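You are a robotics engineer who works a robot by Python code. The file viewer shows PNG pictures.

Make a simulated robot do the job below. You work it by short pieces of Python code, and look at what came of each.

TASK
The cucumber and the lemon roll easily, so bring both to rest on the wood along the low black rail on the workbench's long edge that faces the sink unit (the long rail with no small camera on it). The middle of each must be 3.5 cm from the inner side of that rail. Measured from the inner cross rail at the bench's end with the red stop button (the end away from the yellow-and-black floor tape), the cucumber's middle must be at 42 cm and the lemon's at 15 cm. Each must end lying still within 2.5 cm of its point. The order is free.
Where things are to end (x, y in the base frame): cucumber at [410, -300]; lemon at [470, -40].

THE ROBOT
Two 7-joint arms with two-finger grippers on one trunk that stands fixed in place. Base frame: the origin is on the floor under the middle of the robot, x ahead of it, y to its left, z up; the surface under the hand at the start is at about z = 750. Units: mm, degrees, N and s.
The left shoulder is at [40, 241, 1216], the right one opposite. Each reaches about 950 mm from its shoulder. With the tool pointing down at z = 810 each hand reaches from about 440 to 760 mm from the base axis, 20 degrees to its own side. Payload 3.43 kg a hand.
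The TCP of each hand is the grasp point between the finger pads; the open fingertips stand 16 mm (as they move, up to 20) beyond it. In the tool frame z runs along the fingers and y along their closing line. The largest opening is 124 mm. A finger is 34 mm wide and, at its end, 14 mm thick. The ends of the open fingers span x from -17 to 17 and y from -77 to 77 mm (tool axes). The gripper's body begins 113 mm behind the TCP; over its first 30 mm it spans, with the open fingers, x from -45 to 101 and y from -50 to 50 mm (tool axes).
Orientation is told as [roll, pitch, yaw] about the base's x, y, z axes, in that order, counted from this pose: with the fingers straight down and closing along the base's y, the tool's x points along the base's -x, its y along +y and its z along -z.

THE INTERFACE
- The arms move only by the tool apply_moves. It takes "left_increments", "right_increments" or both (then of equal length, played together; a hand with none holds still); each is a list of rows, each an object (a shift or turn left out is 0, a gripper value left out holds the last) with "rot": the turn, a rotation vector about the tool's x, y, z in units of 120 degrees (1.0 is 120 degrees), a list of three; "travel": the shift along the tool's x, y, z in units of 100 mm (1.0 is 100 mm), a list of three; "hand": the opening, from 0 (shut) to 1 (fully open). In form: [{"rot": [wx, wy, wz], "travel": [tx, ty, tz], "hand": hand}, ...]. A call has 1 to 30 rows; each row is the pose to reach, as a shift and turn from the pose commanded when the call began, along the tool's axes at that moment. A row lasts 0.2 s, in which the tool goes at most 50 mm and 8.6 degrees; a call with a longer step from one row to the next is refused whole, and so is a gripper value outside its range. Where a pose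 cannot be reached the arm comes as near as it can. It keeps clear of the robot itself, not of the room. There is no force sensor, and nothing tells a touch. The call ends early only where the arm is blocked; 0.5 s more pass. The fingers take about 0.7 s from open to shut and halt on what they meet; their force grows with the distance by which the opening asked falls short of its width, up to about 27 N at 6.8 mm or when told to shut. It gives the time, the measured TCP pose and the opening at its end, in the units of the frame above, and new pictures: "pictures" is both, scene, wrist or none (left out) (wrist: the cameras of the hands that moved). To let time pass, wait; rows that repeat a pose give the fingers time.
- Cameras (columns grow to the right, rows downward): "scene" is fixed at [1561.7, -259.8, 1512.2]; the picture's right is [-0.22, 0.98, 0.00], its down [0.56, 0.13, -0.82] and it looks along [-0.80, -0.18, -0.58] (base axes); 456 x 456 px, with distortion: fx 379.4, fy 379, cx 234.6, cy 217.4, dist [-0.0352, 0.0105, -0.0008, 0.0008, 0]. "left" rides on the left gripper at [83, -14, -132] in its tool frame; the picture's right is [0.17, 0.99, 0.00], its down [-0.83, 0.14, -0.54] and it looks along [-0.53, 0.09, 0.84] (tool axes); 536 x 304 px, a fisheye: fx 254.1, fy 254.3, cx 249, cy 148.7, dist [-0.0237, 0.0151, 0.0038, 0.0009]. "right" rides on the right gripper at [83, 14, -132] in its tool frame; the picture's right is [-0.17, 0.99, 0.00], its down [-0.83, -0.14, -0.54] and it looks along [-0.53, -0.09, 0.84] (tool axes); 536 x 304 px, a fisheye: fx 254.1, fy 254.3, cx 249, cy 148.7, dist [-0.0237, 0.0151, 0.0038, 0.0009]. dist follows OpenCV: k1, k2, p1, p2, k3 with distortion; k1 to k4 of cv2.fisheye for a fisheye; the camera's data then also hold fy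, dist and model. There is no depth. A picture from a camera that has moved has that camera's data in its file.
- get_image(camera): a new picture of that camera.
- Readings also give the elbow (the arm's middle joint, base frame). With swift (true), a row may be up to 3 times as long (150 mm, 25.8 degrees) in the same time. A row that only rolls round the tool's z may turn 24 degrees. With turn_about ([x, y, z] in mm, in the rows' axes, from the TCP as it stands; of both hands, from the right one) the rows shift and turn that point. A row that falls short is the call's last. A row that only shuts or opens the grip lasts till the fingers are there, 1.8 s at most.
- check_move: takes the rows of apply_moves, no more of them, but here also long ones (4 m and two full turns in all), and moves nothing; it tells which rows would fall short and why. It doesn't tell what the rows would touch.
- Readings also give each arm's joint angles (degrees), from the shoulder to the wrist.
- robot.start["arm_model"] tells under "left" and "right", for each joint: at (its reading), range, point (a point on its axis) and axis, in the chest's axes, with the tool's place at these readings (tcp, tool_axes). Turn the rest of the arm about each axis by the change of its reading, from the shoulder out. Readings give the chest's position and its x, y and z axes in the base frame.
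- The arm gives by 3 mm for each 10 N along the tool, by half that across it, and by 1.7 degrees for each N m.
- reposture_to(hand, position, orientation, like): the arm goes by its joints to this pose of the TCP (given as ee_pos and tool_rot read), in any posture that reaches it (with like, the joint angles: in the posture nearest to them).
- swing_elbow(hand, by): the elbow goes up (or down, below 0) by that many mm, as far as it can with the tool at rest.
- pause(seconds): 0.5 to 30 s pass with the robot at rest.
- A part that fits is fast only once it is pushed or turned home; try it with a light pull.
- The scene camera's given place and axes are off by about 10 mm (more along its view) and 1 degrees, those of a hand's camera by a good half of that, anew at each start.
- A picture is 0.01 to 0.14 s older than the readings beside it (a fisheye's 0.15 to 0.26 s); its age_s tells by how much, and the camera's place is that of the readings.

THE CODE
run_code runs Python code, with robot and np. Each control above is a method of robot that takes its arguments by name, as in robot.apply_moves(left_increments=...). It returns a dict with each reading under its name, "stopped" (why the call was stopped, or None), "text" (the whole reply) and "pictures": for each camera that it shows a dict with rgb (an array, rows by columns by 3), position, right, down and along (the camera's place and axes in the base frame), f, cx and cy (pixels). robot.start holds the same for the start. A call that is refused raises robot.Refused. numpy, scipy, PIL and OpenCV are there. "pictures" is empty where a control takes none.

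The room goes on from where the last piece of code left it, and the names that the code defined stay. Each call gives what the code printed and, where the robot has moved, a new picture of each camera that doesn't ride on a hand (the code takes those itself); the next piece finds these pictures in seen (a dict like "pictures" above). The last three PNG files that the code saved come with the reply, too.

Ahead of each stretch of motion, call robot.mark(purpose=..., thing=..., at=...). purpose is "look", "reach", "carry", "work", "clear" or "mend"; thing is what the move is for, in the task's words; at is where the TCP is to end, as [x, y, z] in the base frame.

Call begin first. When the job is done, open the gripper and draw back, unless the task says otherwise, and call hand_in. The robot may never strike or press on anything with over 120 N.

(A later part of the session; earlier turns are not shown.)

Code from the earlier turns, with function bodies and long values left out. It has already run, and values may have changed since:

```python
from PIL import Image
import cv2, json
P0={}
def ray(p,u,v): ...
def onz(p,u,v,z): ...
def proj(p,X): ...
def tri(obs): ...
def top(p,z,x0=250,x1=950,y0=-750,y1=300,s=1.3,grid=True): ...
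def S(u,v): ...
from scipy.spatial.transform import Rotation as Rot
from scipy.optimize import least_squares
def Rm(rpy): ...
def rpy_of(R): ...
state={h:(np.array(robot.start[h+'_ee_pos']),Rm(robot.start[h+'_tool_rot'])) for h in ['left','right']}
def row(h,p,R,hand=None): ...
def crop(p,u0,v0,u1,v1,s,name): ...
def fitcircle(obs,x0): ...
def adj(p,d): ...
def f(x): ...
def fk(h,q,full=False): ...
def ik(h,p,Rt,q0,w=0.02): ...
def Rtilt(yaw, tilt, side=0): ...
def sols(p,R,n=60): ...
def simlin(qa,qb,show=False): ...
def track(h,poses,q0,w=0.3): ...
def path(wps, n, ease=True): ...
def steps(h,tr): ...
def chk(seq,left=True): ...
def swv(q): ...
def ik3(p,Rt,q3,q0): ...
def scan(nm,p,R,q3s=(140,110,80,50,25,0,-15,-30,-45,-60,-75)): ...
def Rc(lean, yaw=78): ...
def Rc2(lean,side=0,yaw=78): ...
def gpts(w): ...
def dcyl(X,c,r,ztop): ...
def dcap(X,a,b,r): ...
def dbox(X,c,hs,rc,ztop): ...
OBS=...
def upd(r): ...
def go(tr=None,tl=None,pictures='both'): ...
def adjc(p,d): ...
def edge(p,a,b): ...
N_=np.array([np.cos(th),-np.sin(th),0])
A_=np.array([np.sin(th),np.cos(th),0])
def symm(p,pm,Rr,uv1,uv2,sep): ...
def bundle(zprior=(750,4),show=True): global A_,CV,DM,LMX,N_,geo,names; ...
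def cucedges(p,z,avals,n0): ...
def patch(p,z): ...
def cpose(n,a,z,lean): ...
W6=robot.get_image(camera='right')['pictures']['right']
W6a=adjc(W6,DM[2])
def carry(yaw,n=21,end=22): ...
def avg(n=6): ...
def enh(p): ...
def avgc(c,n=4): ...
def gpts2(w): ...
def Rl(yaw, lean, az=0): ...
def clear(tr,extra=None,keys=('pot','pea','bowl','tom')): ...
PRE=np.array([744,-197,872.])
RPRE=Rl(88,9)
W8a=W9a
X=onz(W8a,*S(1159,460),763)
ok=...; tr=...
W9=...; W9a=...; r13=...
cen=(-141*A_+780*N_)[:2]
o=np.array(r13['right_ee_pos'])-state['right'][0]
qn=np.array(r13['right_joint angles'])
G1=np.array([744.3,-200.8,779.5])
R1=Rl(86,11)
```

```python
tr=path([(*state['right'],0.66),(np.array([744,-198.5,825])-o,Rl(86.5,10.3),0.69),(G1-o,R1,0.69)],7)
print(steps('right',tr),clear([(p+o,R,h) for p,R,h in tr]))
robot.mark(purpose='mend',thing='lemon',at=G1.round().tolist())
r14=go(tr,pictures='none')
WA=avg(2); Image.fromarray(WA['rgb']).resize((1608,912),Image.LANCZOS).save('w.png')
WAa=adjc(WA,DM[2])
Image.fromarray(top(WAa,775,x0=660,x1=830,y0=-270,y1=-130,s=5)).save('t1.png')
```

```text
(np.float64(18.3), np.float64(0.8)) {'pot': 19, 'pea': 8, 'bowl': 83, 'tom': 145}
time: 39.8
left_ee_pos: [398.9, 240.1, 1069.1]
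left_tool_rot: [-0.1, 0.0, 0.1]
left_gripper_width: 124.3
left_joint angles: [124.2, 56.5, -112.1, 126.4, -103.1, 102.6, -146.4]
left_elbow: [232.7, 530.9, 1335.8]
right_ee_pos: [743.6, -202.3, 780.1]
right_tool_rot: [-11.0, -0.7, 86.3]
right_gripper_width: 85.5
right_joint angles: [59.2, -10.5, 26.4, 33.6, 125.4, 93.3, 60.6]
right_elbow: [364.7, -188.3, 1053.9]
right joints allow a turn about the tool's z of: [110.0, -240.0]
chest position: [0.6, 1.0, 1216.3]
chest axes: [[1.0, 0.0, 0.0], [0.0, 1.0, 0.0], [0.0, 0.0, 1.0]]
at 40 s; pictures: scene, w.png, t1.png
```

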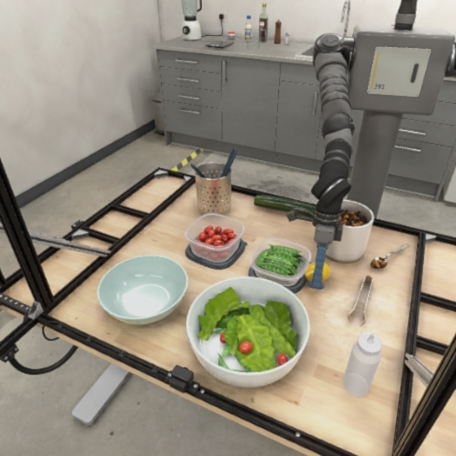

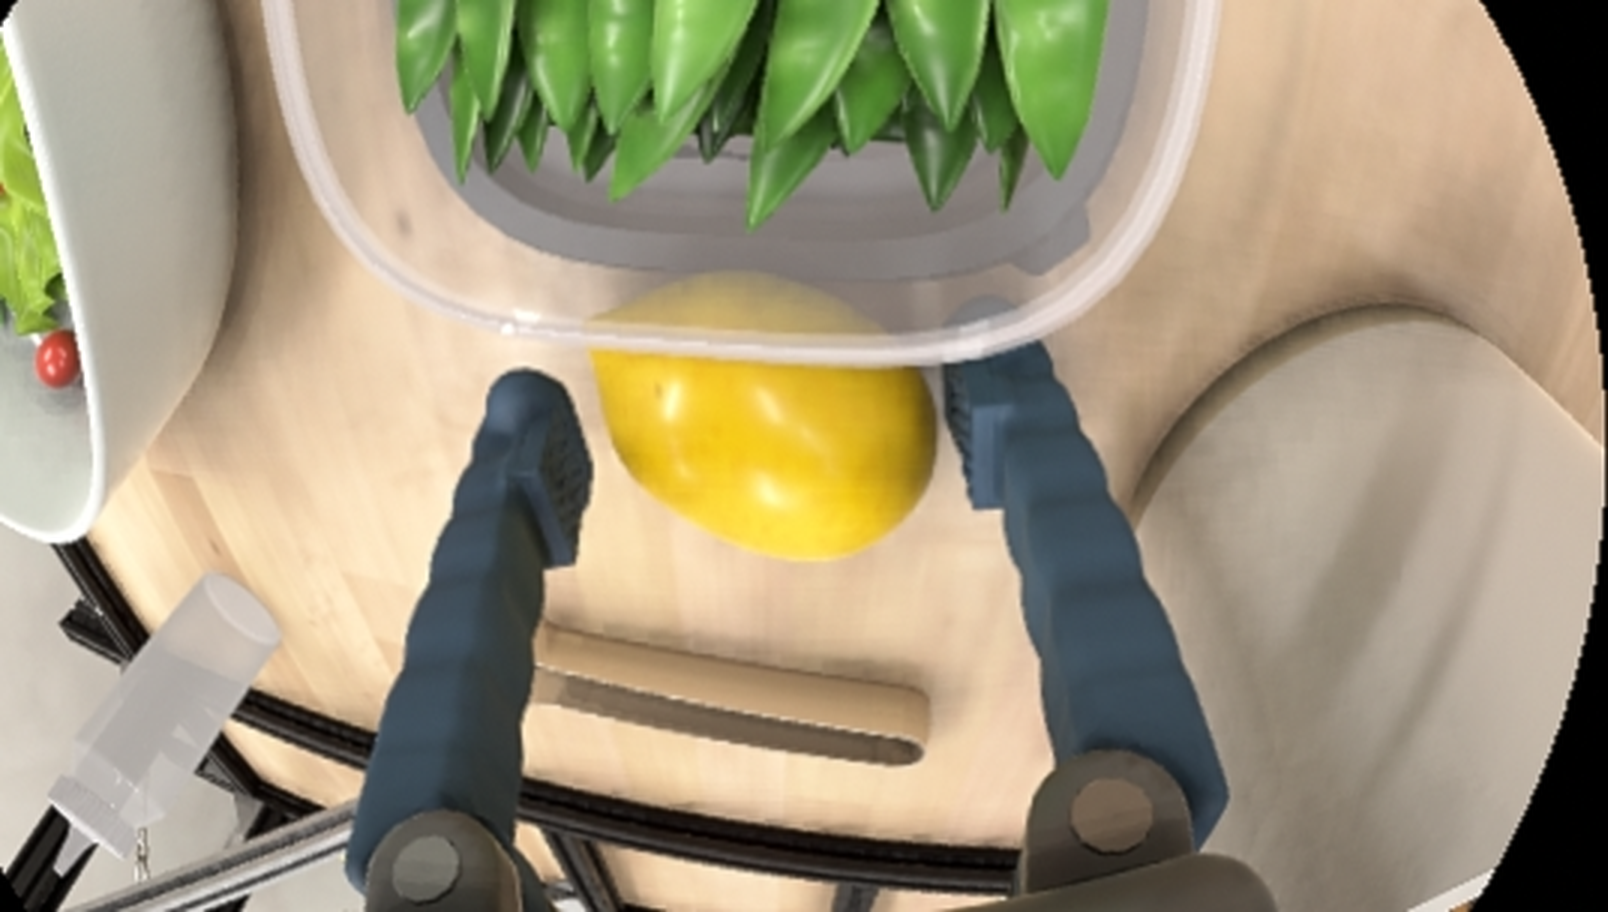

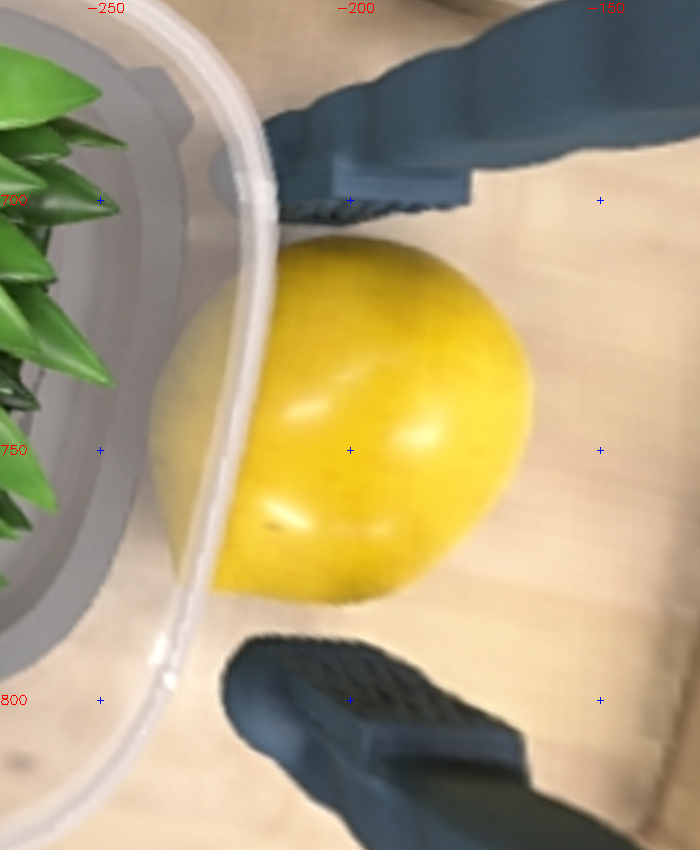

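```python
r15=go([(*state['right'],65/124)],pictures='none')
WB=avg(2); Image.fromarray(WB['rgb']).resize((1608,912),Image.LANCZOS).save('w.png')
```

```text
time: 40.5
left_ee_pos: [398.9, 240.1, 1069.0]
left_tool_rot: [-0.1, 0.0, 0.1]
left_gripper_width: 124.3
left_joint angles: [124.2, 56.5, -112.1, 126.4, -103.1, 102.6, -146.4]
left_elbow: [232.7, 530.9, 1335.8]
right_ee_pos: [743.7, -202.3, 780.1]
right_tool_rot: [-11.0, -0.7, 86.3]
right_gripper_width: 66.4
right_joint angles: [59.2, -10.5, 26.4, 33.6, 125.4, 93.3, 60.6]
right_elbow: [364.7, -188.3, 1053.9]
right joints allow a turn about the tool's z of: [110.0, -240.0]
chest position: [0.6, 1.0, 1216.3]
chest axes: [[1.0, 0.0, 0.0], [0.0, 1.0, 0.0], [0.0, 0.0, 1.0]]
at 41 s; pictures: scene, w.png
```

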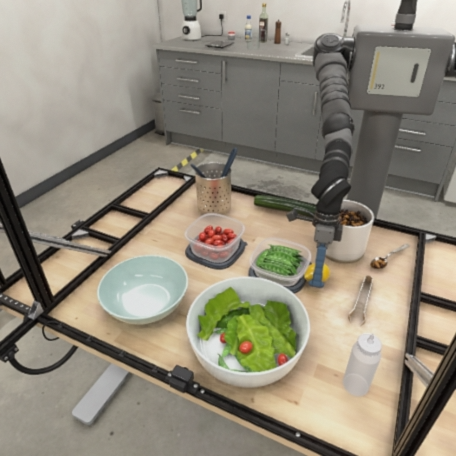

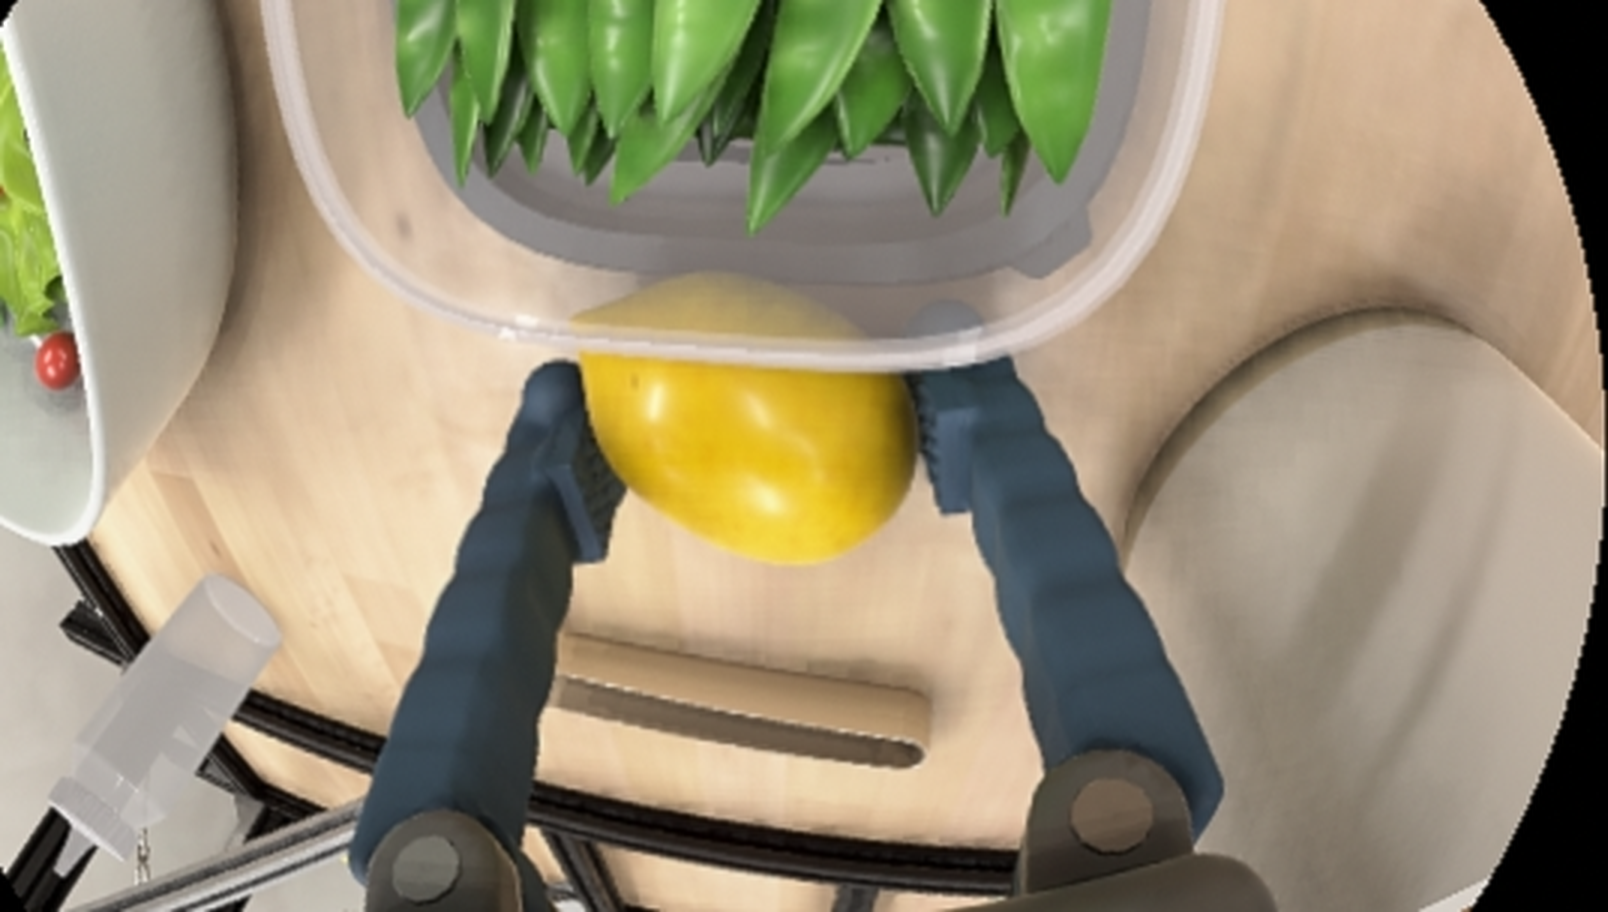

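```python
o=np.array(r15['right_ee_pos'])-state['right'][0]; print(o)
D=np.array([766,-163,781.]); RD=Rl(106,16,0)
h=61.5/124
tr=path([(*state['right'],h),(np.array([751,-184,780.5])-o,Rl(91,12.5),h),(D-o,RD,h)],8)
print(steps('right',tr),clear([(p+o,R,0.54) for p,R,_ in tr]),clear([(D,RD,0.66)]),(gpts2(80)@RD.T+D)[:,2].min())
robot.mark(purpose='mend',thing='lemon',at=D.round().tolist())
r16=go(tr,pictures='none')
WC=avg(2); Image.fromarray(WC['rgb']).resize((1608,912),Image.LANCZOS).save('w.png')
WCa=adjc(WC,DM[2])
Image.fromarray(top(WCa,776,x0=680,x1=850,y0=-250,y1=-80,s=5)).save('t1.png')
```

```text
[-2.   0.3 -2.4]
(np.float64(10.2), np.float64(3.7)) {'pot': 17, 'pea': 10, 'bowl': 91, 'tom': 146} {'pot': 17, 'pea': 31, 'bowl': 105, 'tom': 183} 749.7265801244135
time: 42.5
left_ee_pos: [398.9, 240.1, 1069.0]
left_tool_rot: [-0.1, 0.0, 0.1]
left_gripper_width: 124.3
left_joint angles: [124.2, 56.5, -112.1, 126.4, -103.1, 102.6, -146.4]
left_elbow: [232.7, 530.9, 1335.8]
right_ee_pos: [767.6, -162.6, 782.2]
right_tool_rot: [-15.4, 4.5, 105.4]
right_gripper_width: 64.3
right_joint angles: [61.6, -12.4, 25.7, 27.0, 127.8, 82.6, 50.2]
right_elbow: [372.1, -176.1, 1070.1]
right joints allow a turn about the tool's z of: [120.0, -230.0]
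chest position: [0.6, 1.1, 1216.3]
chest axes: [[1.0, 0.0, 0.0], [0.0, 1.0, -0.0001], [0.0, 0.0001, 1.0]]
at 42 s; pictures: scene, w.png, t1.png
```

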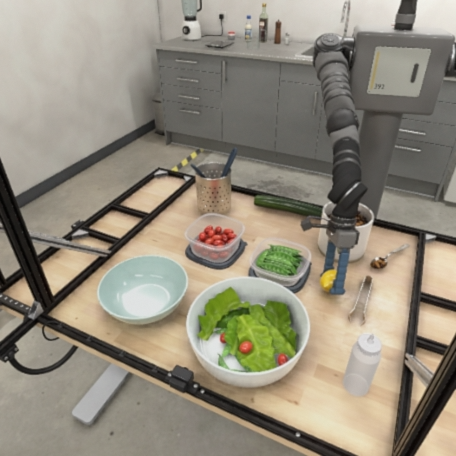

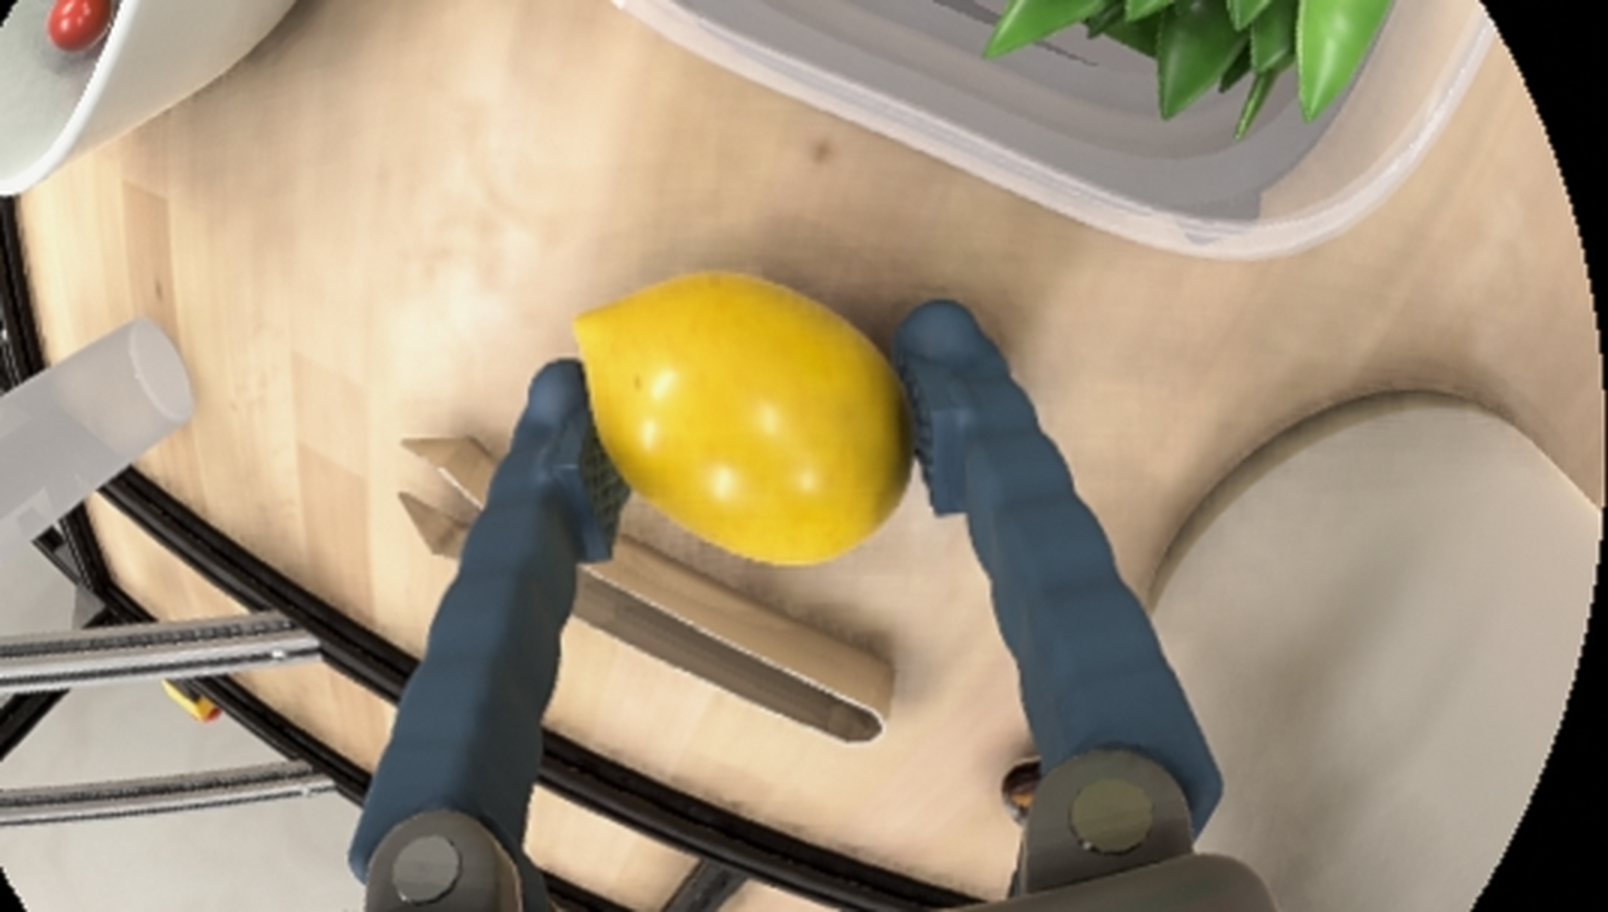

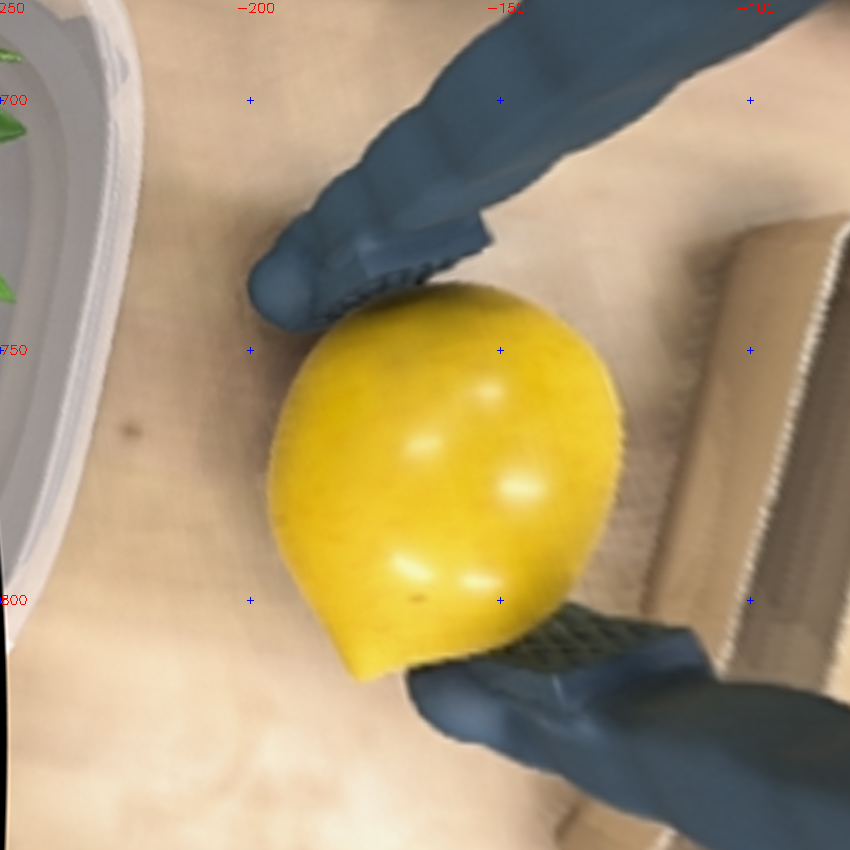

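```python
pc=state['right'][0]+np.array([0,0,-1.8])
r17=go([(pc,RD,h),(pc,RD,80/124)],pictures='none')
WD=avg(2); Image.fromarray(WD['rgb']).resize((1608,912),Image.LANCZOS).save('w.png')
WDa=adjc(WD,DM[2])
Image.fromarray(top(WDa,776,x0=680,x1=850,y0=-250,y1=-80,s=5)).save('t1.png')
S3=avgc('scene',3); crop(S3,280,220,400,330,8,'c1.png')
```

```text
time: 43.2
left_ee_pos: [398.7, 240.2, 1069.1]
left_tool_rot: [-0.1, 0.0, 0.1]
left_gripper_width: 124.3
left_joint angles: [124.2, 56.5, -112.1, 126.4, -103.1, 102.6, -146.4]
left_elbow: [232.7, 530.9, 1335.8]
right_ee_pos: [769.7, -163.5, 782.5]
right_tool_rot: [-15.5, 4.6, 105.3]
right_gripper_width: 78.8
right_joint angles: [61.9, -12.2, 25.8, 26.6, 127.9, 82.2, 50.5]
right_elbow: [367.6, -177.5, 1069.5]
right joints allow a turn about the tool's z of: [120.0, -230.0]
chest position: [0.5, 1.0, 1216.3]
chest axes: [[1.0, 0.0002, 0.0001], [-0.0002, 1.0, 0.0], [-0.0001, 0.0, 1.0]]
at 43 s; pictures: scene, w.png, t1.png, c1.png
```

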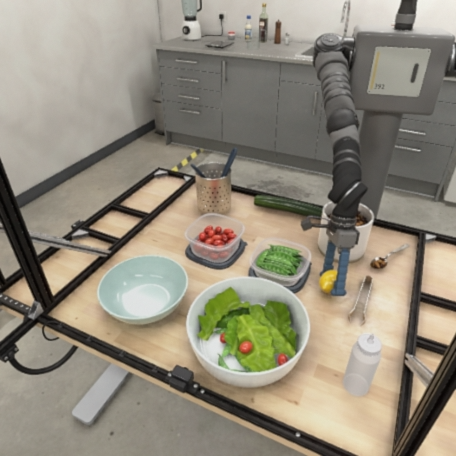

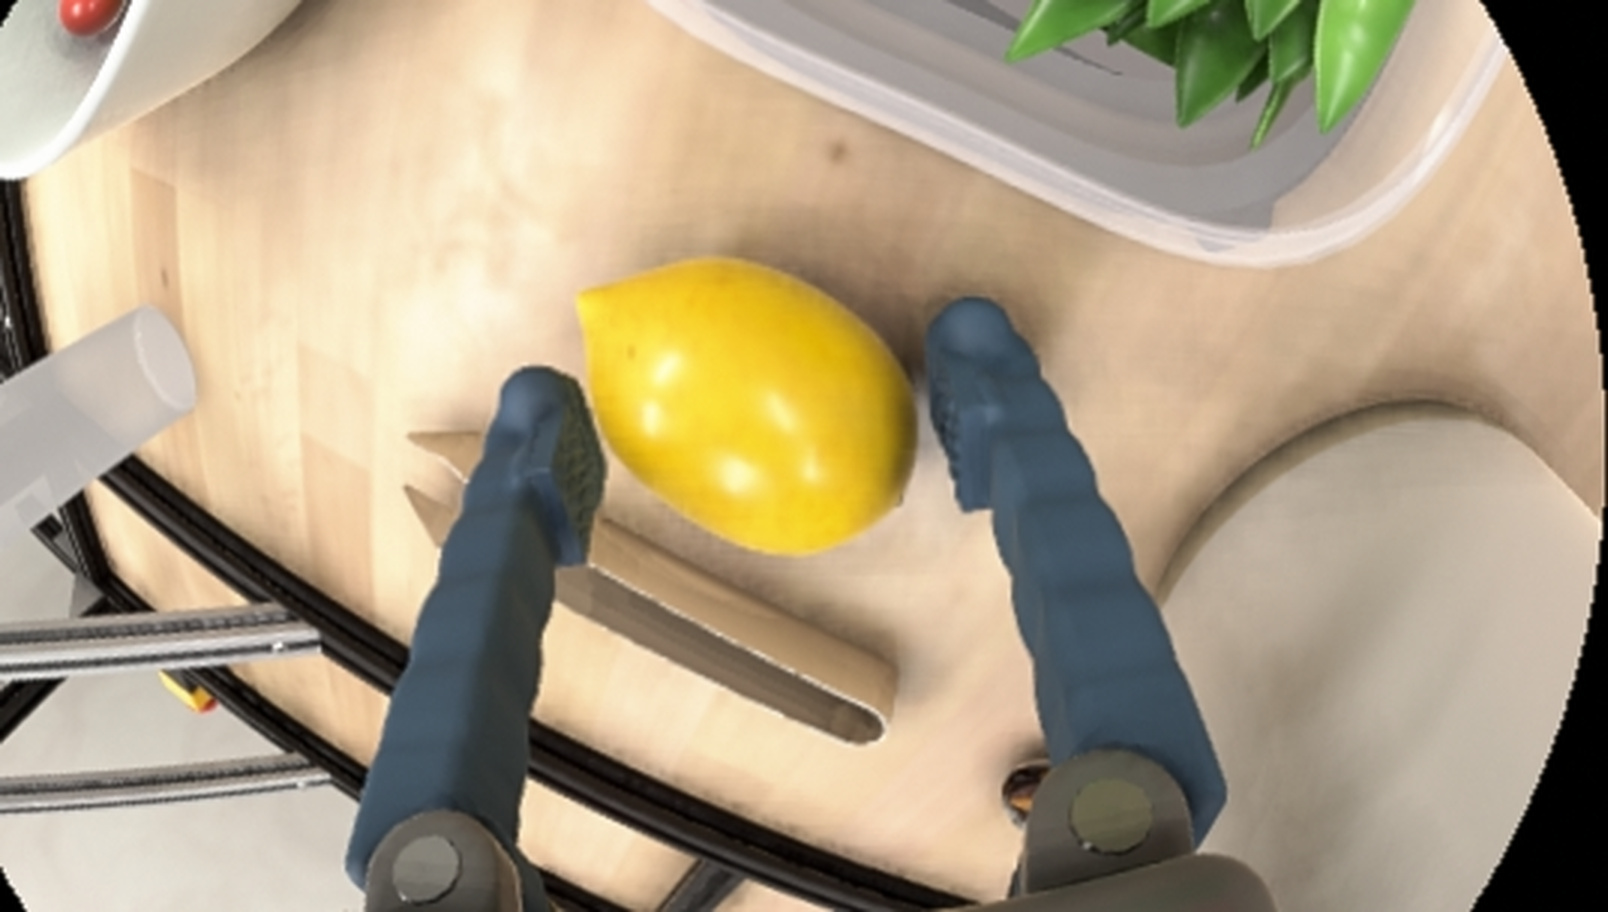

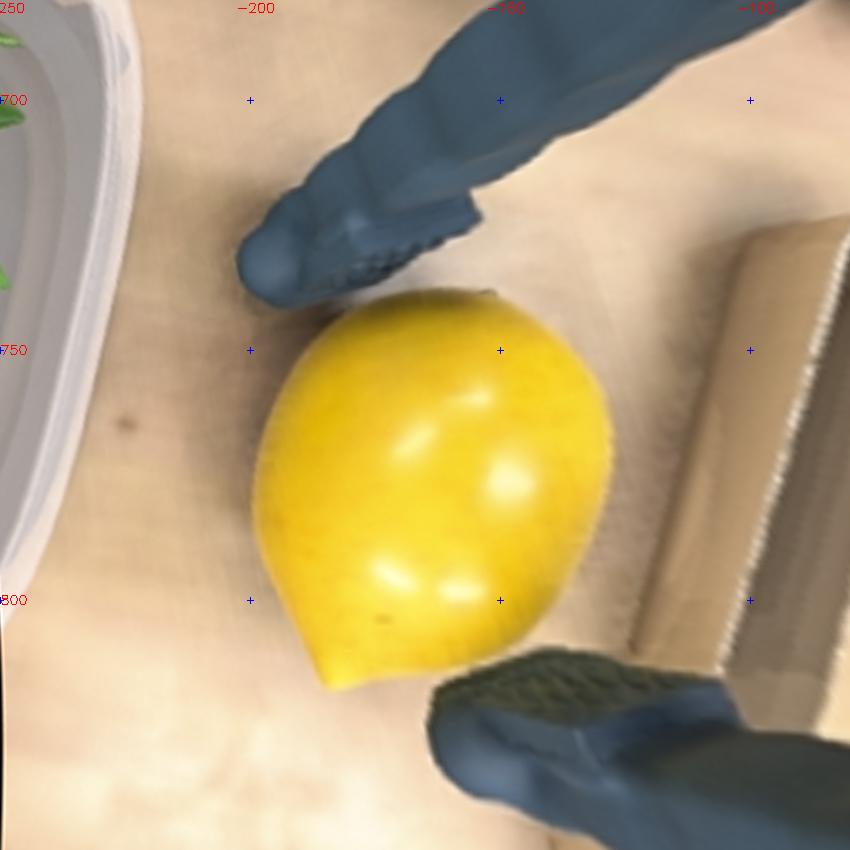

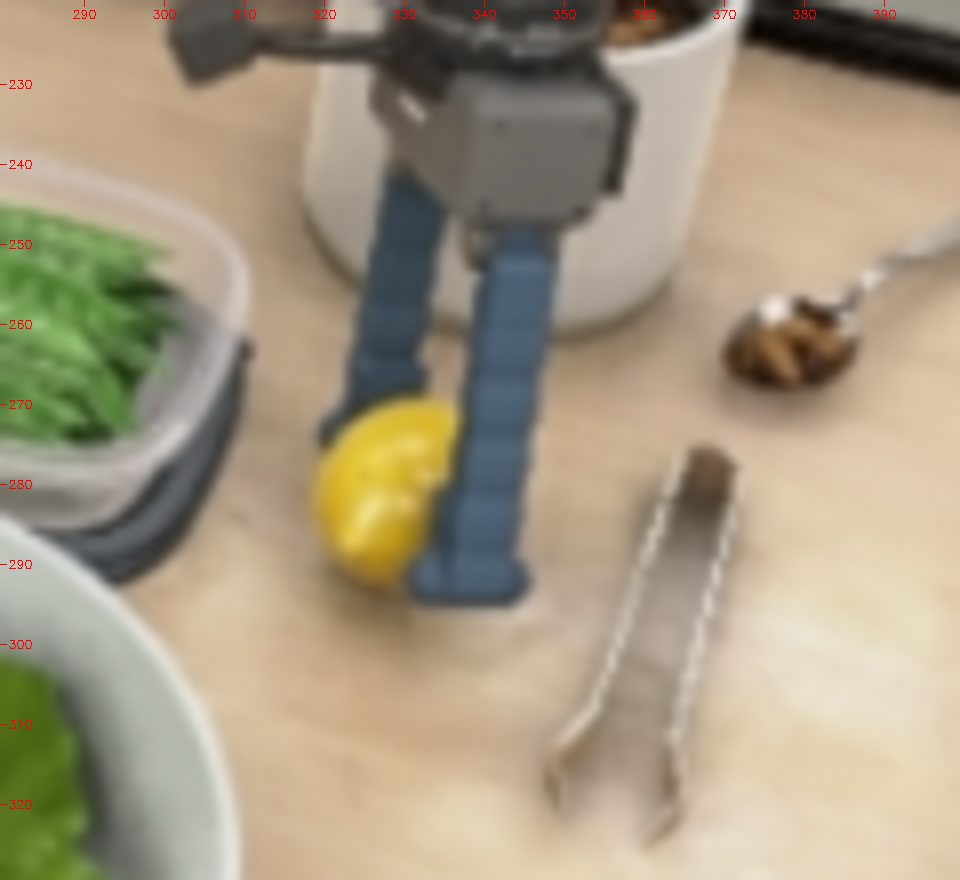

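```python
S3a=adjc(S3,DM[0])
tip=tri([(S3a,323.2,287.4),(WDa,*S(583,297))]); print('tip',tip)
# fit a spheroid to the silhouettes
def mask_pts(p,box):
    a=p['rgb'].astype(np.float32); a=cv2.resize(a,None,fx=4,fy=4,interpolation=cv2.INTER_CUBIC)
    m=((a[...,0]-a[...,2])/(a[...,0]+1)>0.52)&(a[...,0]>110)
    mm=np.zeros_like(m); u0,v0,u1,v1=[4*b for b in box]; mm[v0:v1,u0:u1]=m[v0:v1,u0:u1]
    mm=cv2.morphologyEx(mm.astype(np.uint8),cv2.MORPH_CLOSE,np.ones((9,9),np.uint8))
    c=max(cv2.findContours(mm,cv2.RETR_EXTERNAL,cv2.CHAIN_APPROX_NONE)[0],key=cv2.contourArea)[:,0]
    return (c+0.5)/4-0.5
def fit_ell(obs,x0,fixz=None):
    rays=[(ray(p,u,v),w) for p,pts,w in obs for u,v in pts]
    O=np.array([r[0][0] for r in rays]);Dd=np.array([r[0][1] for r in rays]);Wt=np.array([r[1] for r in rays])
    def f(x):
        Q=Rot.from_euler('ZY',[x[3],-x[4]],degrees=True).as_matrix(); s=np.array([x[5],x[6],x[6]])
        o_=((O-x[:3])@Q)/s; d_=(Dd@Q)/s; d_/=np.linalg.norm(d_,axis=1)[:,None]
        r=(np.linalg.norm(o_-(o_*d_).sum(1)[:,None]*d_,axis=1)-1)*30*Wt
        return np.r_[r,(x[2]-775.5)/0.7,(x[5]-39)/1,(x[6]-28.3)/0.5,(x[4]-x0[4])/3]
    s=least_squares(f,x0,loss='soft_l1'); return s.x.round(1),np.std(s.fun).round(2)
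pw=mask_pts(WD,(185,75,315,195)); pw=pw[np.hypot(*(pw-S(583,297)).T)>16][::12]
ps=mask_pts(S3,(312,262,345,300)); ps=ps[(ps[:,0]<331)][::6]
print(fit_ell([(WDa,pw,1),(S3a,ps,0.5)],[774,-166,776,-22,12,39,28.5]))
p6=mask_pts(W6,(222,60,292,156)); p6=p6[np.hypot(*(p6-S(757,207)).T)>10][::8]
print('first time',fit_ell([(W6a,p6,1),(CV['scene'],mask_pts(P0['scene'],(312,266,346,304))[::6],0.5)],[789,-166,776,-13,-10,39,28.5]))
```

```text
tip (array([ 812.01058119, -185.65190498,  783.77180931]), [2.1, 2.1])
(array([ 774.5, -166.5,  775. ,  -30. ,   10.8,   38.7,   28.9]), np.float64(0.86))
first time (array([ 789.4, -168.8,  770.5,  -14.6,  -11.3,   40.1,   29.6]), np.float64(0.96))
at 43 s; pictures: none, as the robot has not moved
```

```python
qn=np.array(r17['right_joint angles']); o=np.array([0.3,0.3,-1.8])
LC=np.array([774.5,-166.5,775.])
def Rrel(Rg,d): return Rot.from_euler('z',d,degrees=True).as_matrix()@Rg
for ln,az in [(18,-10),(19,-15),(20,-20),(21,-27)]:
    R2=Rl(152,ln,az); G2=LC-R2[:,2]*1.5; q,e1,e2=track('right',[(G2,R2)],qn)[0]
    TL=N_*472+A_*67+[0,0,G2[2]]
    print(ln,az,'q4',round(q[3]),round(e1,1),clear([(G2,R2,0.63)],keys=('pot','pea')),round((gpts2(78)@R2.T+G2)[:,2].min(),1),[(d,clear([(TL,Rrel(R2,d),0.56)],keys=('pot',))['pot'],ik3(TL,Rrel(R2,d),-31,np.array([10,-6,-31,113,120,132,-22.]))[0][4:6].round().tolist()) for d in (15,30,45)])
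```

```text
18 -10 q4 25 0.0 {'pot': 26, 'pea': 14} 750.9 [(15, 28, [128.0, 132.0]), (30, 24, [138.0, 130.0]), (45, 19, [148.0, 127.0])]
19 -15 q4 26 0.0 {'pot': 23, 'pea': 14} 751.8 [(15, 31, [125.0, 132.0]), (30, 24, [135.0, 129.0]), (45, 18, [146.0, 126.0])]
20 -20 q4 26 0.0 {'pot': 21, 'pea': 14} 752.8 [(15, 33, [121.0, 131.0]), (30, 24, [132.0, 128.0]), (45, 18, [143.0, 125.0])]
21 -27 q4 23 0.0 {'pot': 19, 'pea': 14} 754.6 [(15, 34, [117.0, 131.0]), (30, 24, [127.0, 128.0]), (45, 18, [139.0, 125.0])]
at 43 s; pictures: none, as the robot has not moved
```

```python
R2=Rl(152,20,-20); G2=LC-R2[:,2]*1.8
tr=path([(*state['right'],0.66),(np.array([772.5,-165.5,782])-o,Rl(129,18,-10),0.66),(G2-o,R2,0.60)],9)
print(steps('right',tr),clear([(p+o,R,h_) for p,R,h_ in tr]),[round((gpts2(h_*124)@R.T+p+o)[:,2].min()) for p,R,h_ in tr])
Q=Rot.from_euler('ZY',[-28,-11],degrees=True).as_matrix()
print([round((np.linalg.norm(((gpts2(h_*124)@R.T+p+o-LC)@Q)/[39,29,29],axis=1).min()-1)*30,1) for p,R,h_ in tr])
robot.mark(purpose='mend',thing='lemon',at=G2.round().tolist())
r18=go(tr,pictures='none')
WE=avg(2); Image.fromarray(WE['rgb']).resize((1608,912),Image.LANCZOS).save('w.png')
WEa=adjc(WE,DM[2]); S4=avgc('scene',3); crop(S4,280,220,400,330,8,'c1.png')
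pe=mask_pts(WE,(195,60,315,215)); cen_=pe.mean(0); top_=pe[np.argmin(pe[:,1])]; pe=pe[np.hypot(*(pe-top_).T)>16][::12]
fit=fit_ell([(WEa,pe,1),(WDa,pw,1),(adjc(S4,DM[0]),mask_pts(S4,(312,262,346,302))[::6],0.5)],[774,-166,776,-28,11,39,28.5]); print(fit)
print('in tool',Rm(r18['right_tool_rot']).T@(fit[0][:3]-np.array(r18['right_ee_pos'])))
```

```text
(np.float64(2.0), np.float64(7.3)) {'pot': 17, 'pea': 15, 'bowl': 104, 'tom': 184} [749, 749, 750, 751, 752, 753, 753, 753, 753]
[np.float64(3.1), np.float64(4.9), np.float64(7.5), np.float64(9.4), np.float64(10.4), np.float64(10.5), np.float64(9.6), np.float64(8.8), np.float64(8.5)]
time: 45.7
left_ee_pos: [398.8, 240.1, 1069.1]
left_tool_rot: [-0.1, 0.0, 0.1]
left_gripper_width: 124.3
left_joint angles: [124.2, 56.5, -112.1, 126.4, -103.1, 102.6, -146.4]
left_elbow: [232.7, 530.9, 1335.8]
right_ee_pos: [773.6, -166.0, 777.6]
right_tool_rot: [-2.7, 19.7, 151.5]
right_gripper_width: 74.8
right_joint angles: [60.6, -11.9, 14.7, 25.4, 129.7, 79.7, 12.0]
right_elbow: [366.8, -173.1, 1066.6]
right joints allow a turn about the tool's z of: [160.0, -190.0]
chest position: [0.6, 1.0, 1216.3]
chest axes: [[1.0, 0.0, 0.0], [0.0, 1.0, 0.0], [0.0, 0.0, 1.0]]
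(array([ 774.2, -167.5,  776. ,  -26.1,    3.9,   38.1,   28.9]), np.float64(0.87))
in tool [0.63092222 1.12148228 1.87462387]
at 46 s; pictures: scene, w.png, c1.png
```

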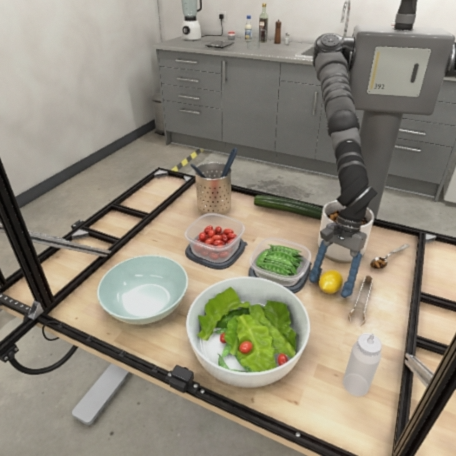

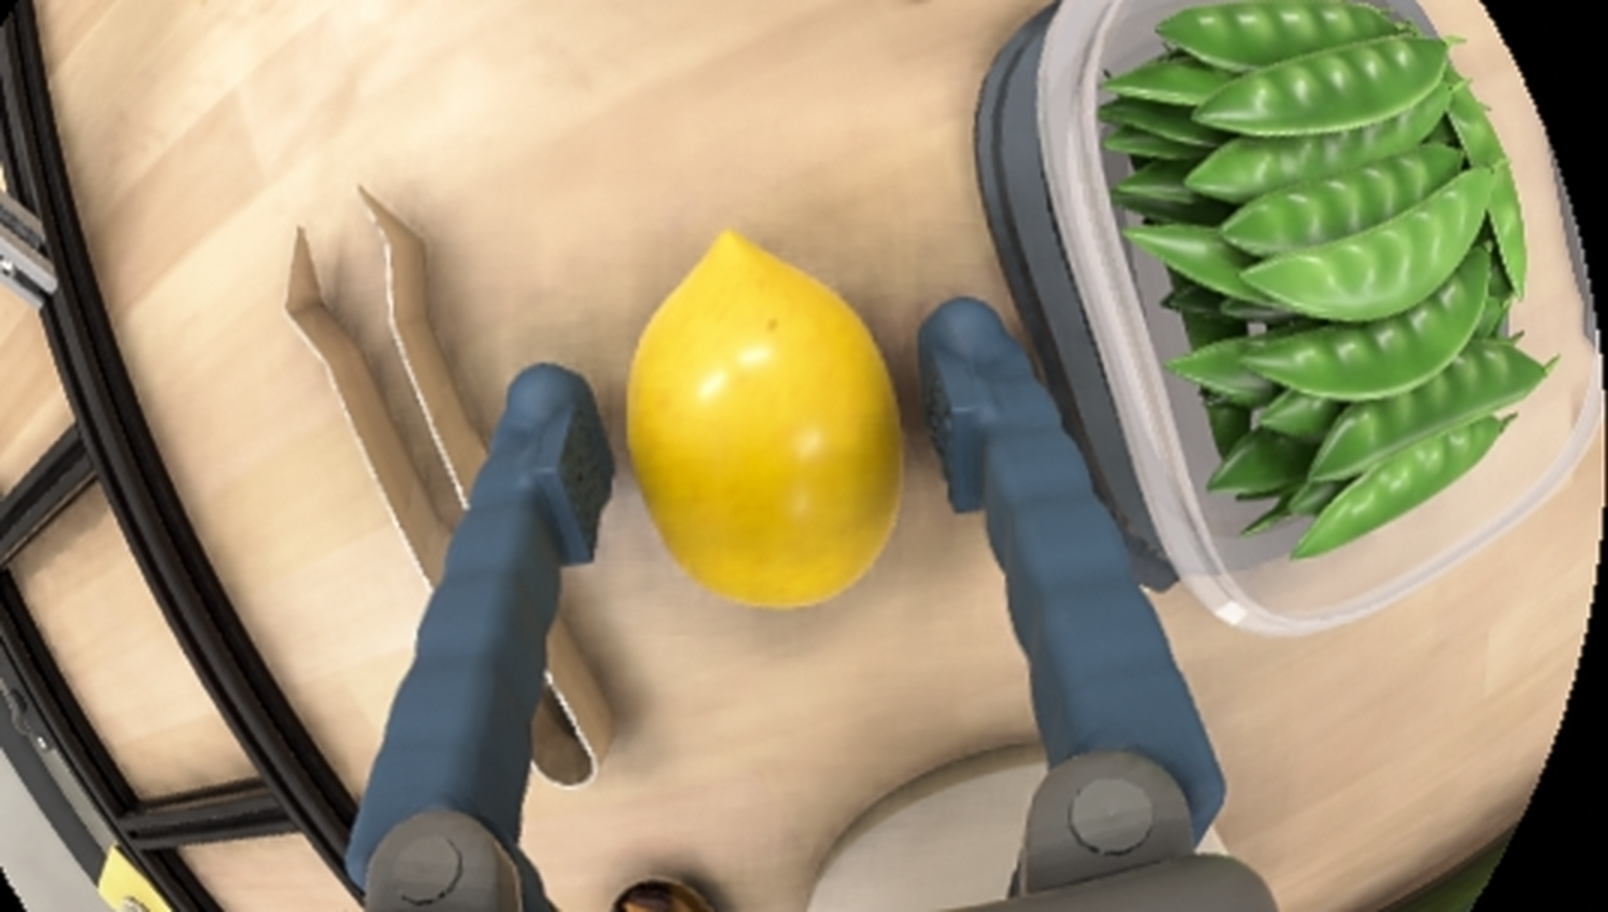

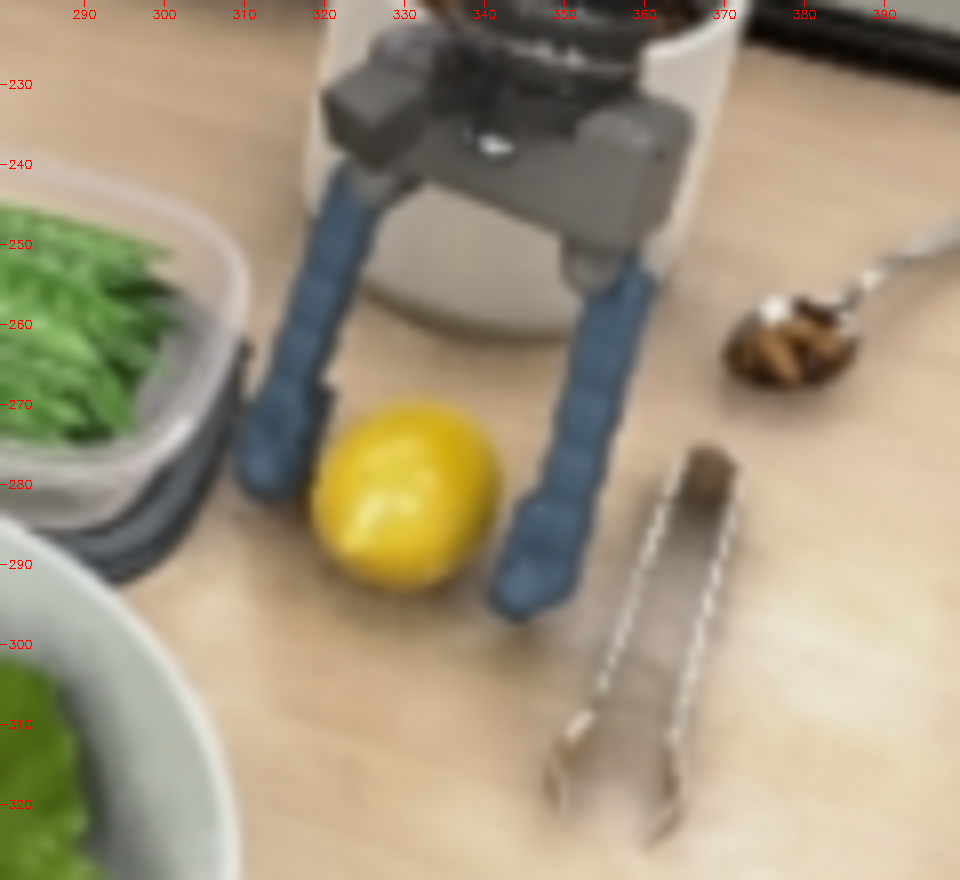

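```python
h=49/124
r19=go([(*state['right'],h)],pictures='none')
WF=avg(2); Image.fromarray(WF['rgb']).resize((1608,912),Image.LANCZOS).save('w.png')
def shape(p):
    pts=mask_pts(p,(190,55,320,225)); m=cv2.moments(pts.astype(np.float32)); return round(m['m10']/m['m00'],2),round(m['m01']/m['m00'],2),round(m['m00'])
print(shape(WE),shape(WF))
```

```text
time: 46.5
left_ee_pos: [398.9, 240.1, 1069.0]
left_tool_rot: [-0.1, 0.0, 0.1]
left_gripper_width: 124.3
left_joint angles: [124.2, 56.5, -112.1, 126.4, -103.1, 102.6, -146.4]
left_elbow: [232.7, 530.9, 1335.8]
right_ee_pos: [773.5, -165.9, 777.5]
right_tool_rot: [-2.7, 19.7, 151.5]
right_gripper_width: 51.6
right_joint angles: [60.5, -11.9, 14.7, 25.5, 129.7, 79.7, 12.0]
right_elbow: [366.8, -173.1, 1066.6]
right joints allow a turn about the tool's z of: [160.0, -190.0]
chest position: [0.6, 1.0, 1216.3]
chest axes: [[1.0, 0.0, 0.0], [0.0, 1.0, 0.0], [0.0, 0.0, 1.0]]
(254.2, 143.09, 8579) (253.89, 143.06, 8305)
at 47 s; pictures: scene, w.png
```

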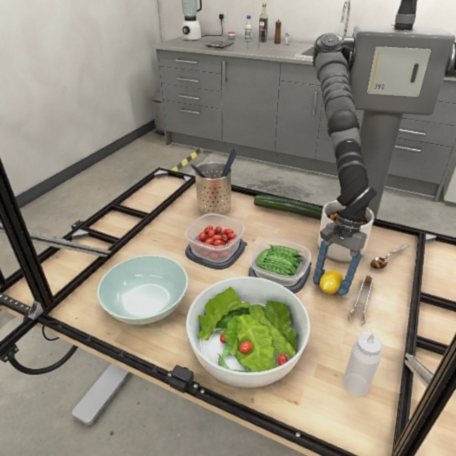

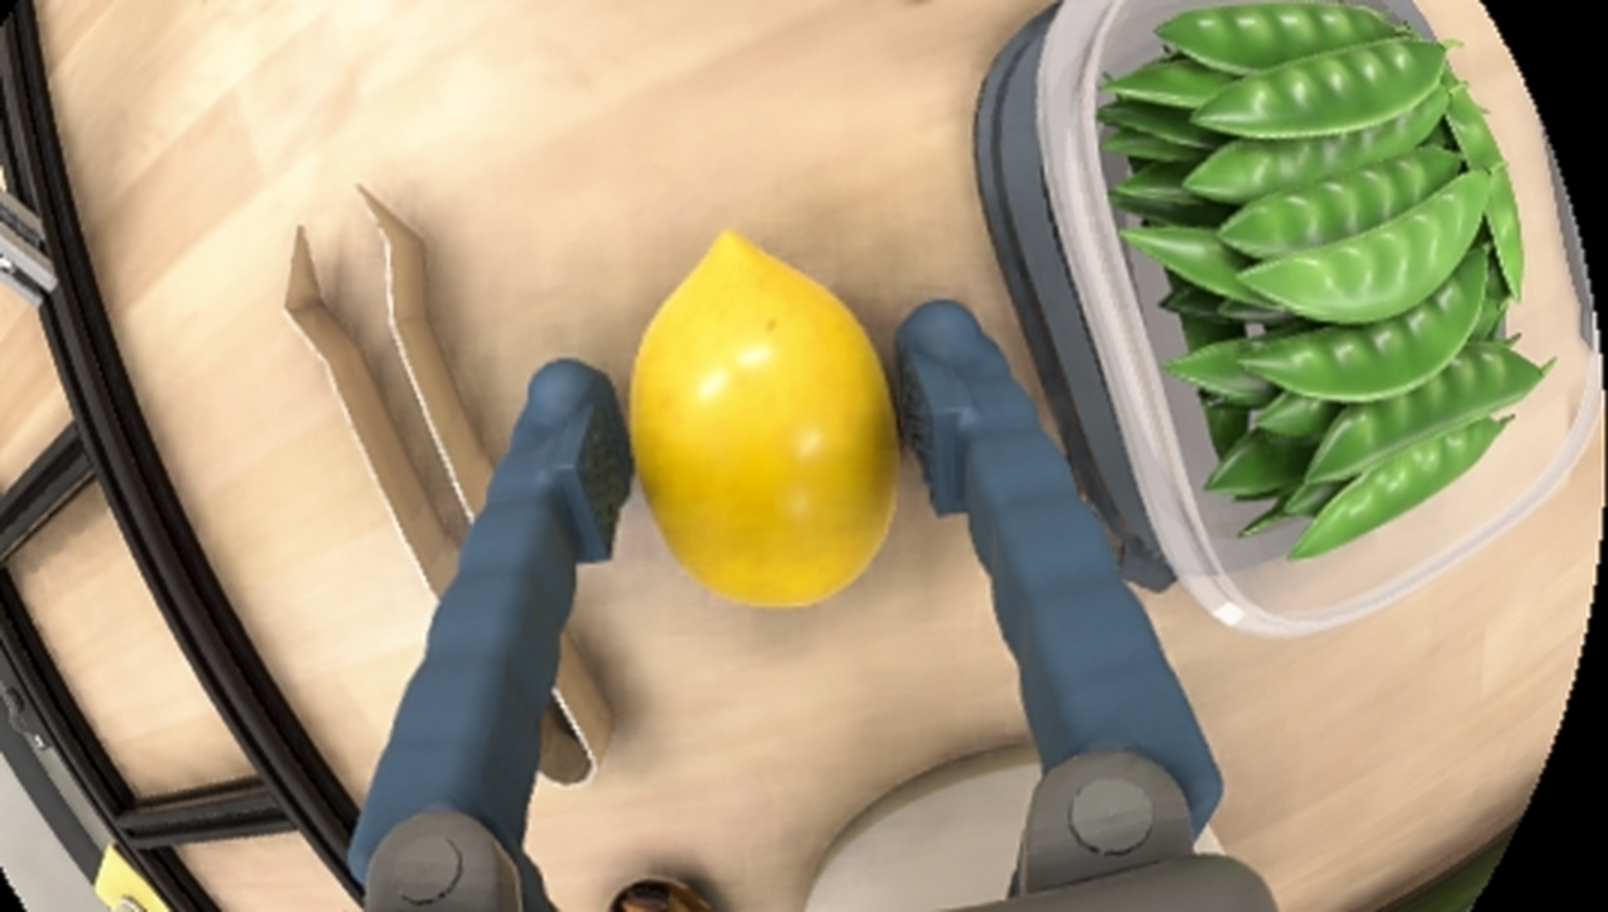

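```python
Gm=np.array(r19['right_ee_pos']); o=Gm-state['right'][0]; print(o)
lem_t=(np.array([[42*np.cos(a)*np.cos(b),29*np.sin(a)*np.cos(b),29*np.sin(b)] for a in np.linspace(0,6.28,12) for b in (-1.57,-0.9,-0.4,0)])@Rot.from_euler('z',-27,degrees=True).as_matrix().T+LC-Gm)@R2
U=np.array([768,-163,848.]); RU=Rl(154,21,-17)
tr1=path([(*state['right'],h),(U,RU,h)],6)
TL=N_*473+A_*67+[0,0,Gm[2]]; RP=Rrel(R2,28); print(TL)
def rest(start,n=19):
    return path([start,(np.array([722,-143,938.]),Rl(160,27,-5),h),(np.array([600,-84,950.]),Rl(174,32,8),h),(np.array([497,-36,915.]),Rl(180,30,12),h),(TL+[1,4,72]-o,Rl(180,24,10),h),(TL+[1,0,26]-o,RP,h)],n)
tr2=rest((U,RU,h))
print(clear([(p,R,0.42) for p,R,_ in tr1+tr2],lem_t))
t=robot.check_move(right_increments=[row('right',*x) for x in tr1+tr2+[(TL-o,RP,h),(TL-RP[:,2]*40,RP,0.6),(TL+[-10,0,110],Rl(180,28,12),0.6)]])['text']; print(t)
assert 'every row' in t
robot.mark(purpose='carry',thing='lemon',at=TL.round().tolist())
r20=go(tr1,pictures='none')
WG=avg(2); Image.fromarray(WG['rgb']).resize((1608,912),Image.LANCZOS).save('w.png'); print(shape(WG))
```

```text
[-0.12149115  0.68944    -0.99144672]
[476.1202369  -39.08350053 777.5       ]
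{'pot': 24, 'pea': 25, 'bowl': 98, 'tom': 233}
every row is in reach
time: 48.3
left_ee_pos: [398.9, 240.1, 1069.0]
left_tool_rot: [-0.1, 0.0, 0.1]
left_gripper_width: 124.3
left_joint angles: [124.2, 56.5, -112.1, 126.4, -103.1, 102.6, -146.4]
left_elbow: [232.7, 530.9, 1335.8]
right_ee_pos: [767.6, -164.0, 844.9]
right_tool_rot: [-3.5, 20.8, 153.4]
right_gripper_width: 51.4
right_joint angles: [55.8, -14.5, 12.3, 46.6, 125.1, 97.3, -2.4]
right_elbow: [351.1, -155.1, 1038.3]
right joints allow a turn about the tool's z of: [130.0, -180.0]
chest position: [0.7, 1.0, 1216.3]
chest axes: [[1.0, 0.0, -0.0001], [0.0, 1.0, 0.0], [0.0001, 0.0, 1.0]]
(251.22, 143.62, 7992)
at 48 s; pictures: scene, w.png
```

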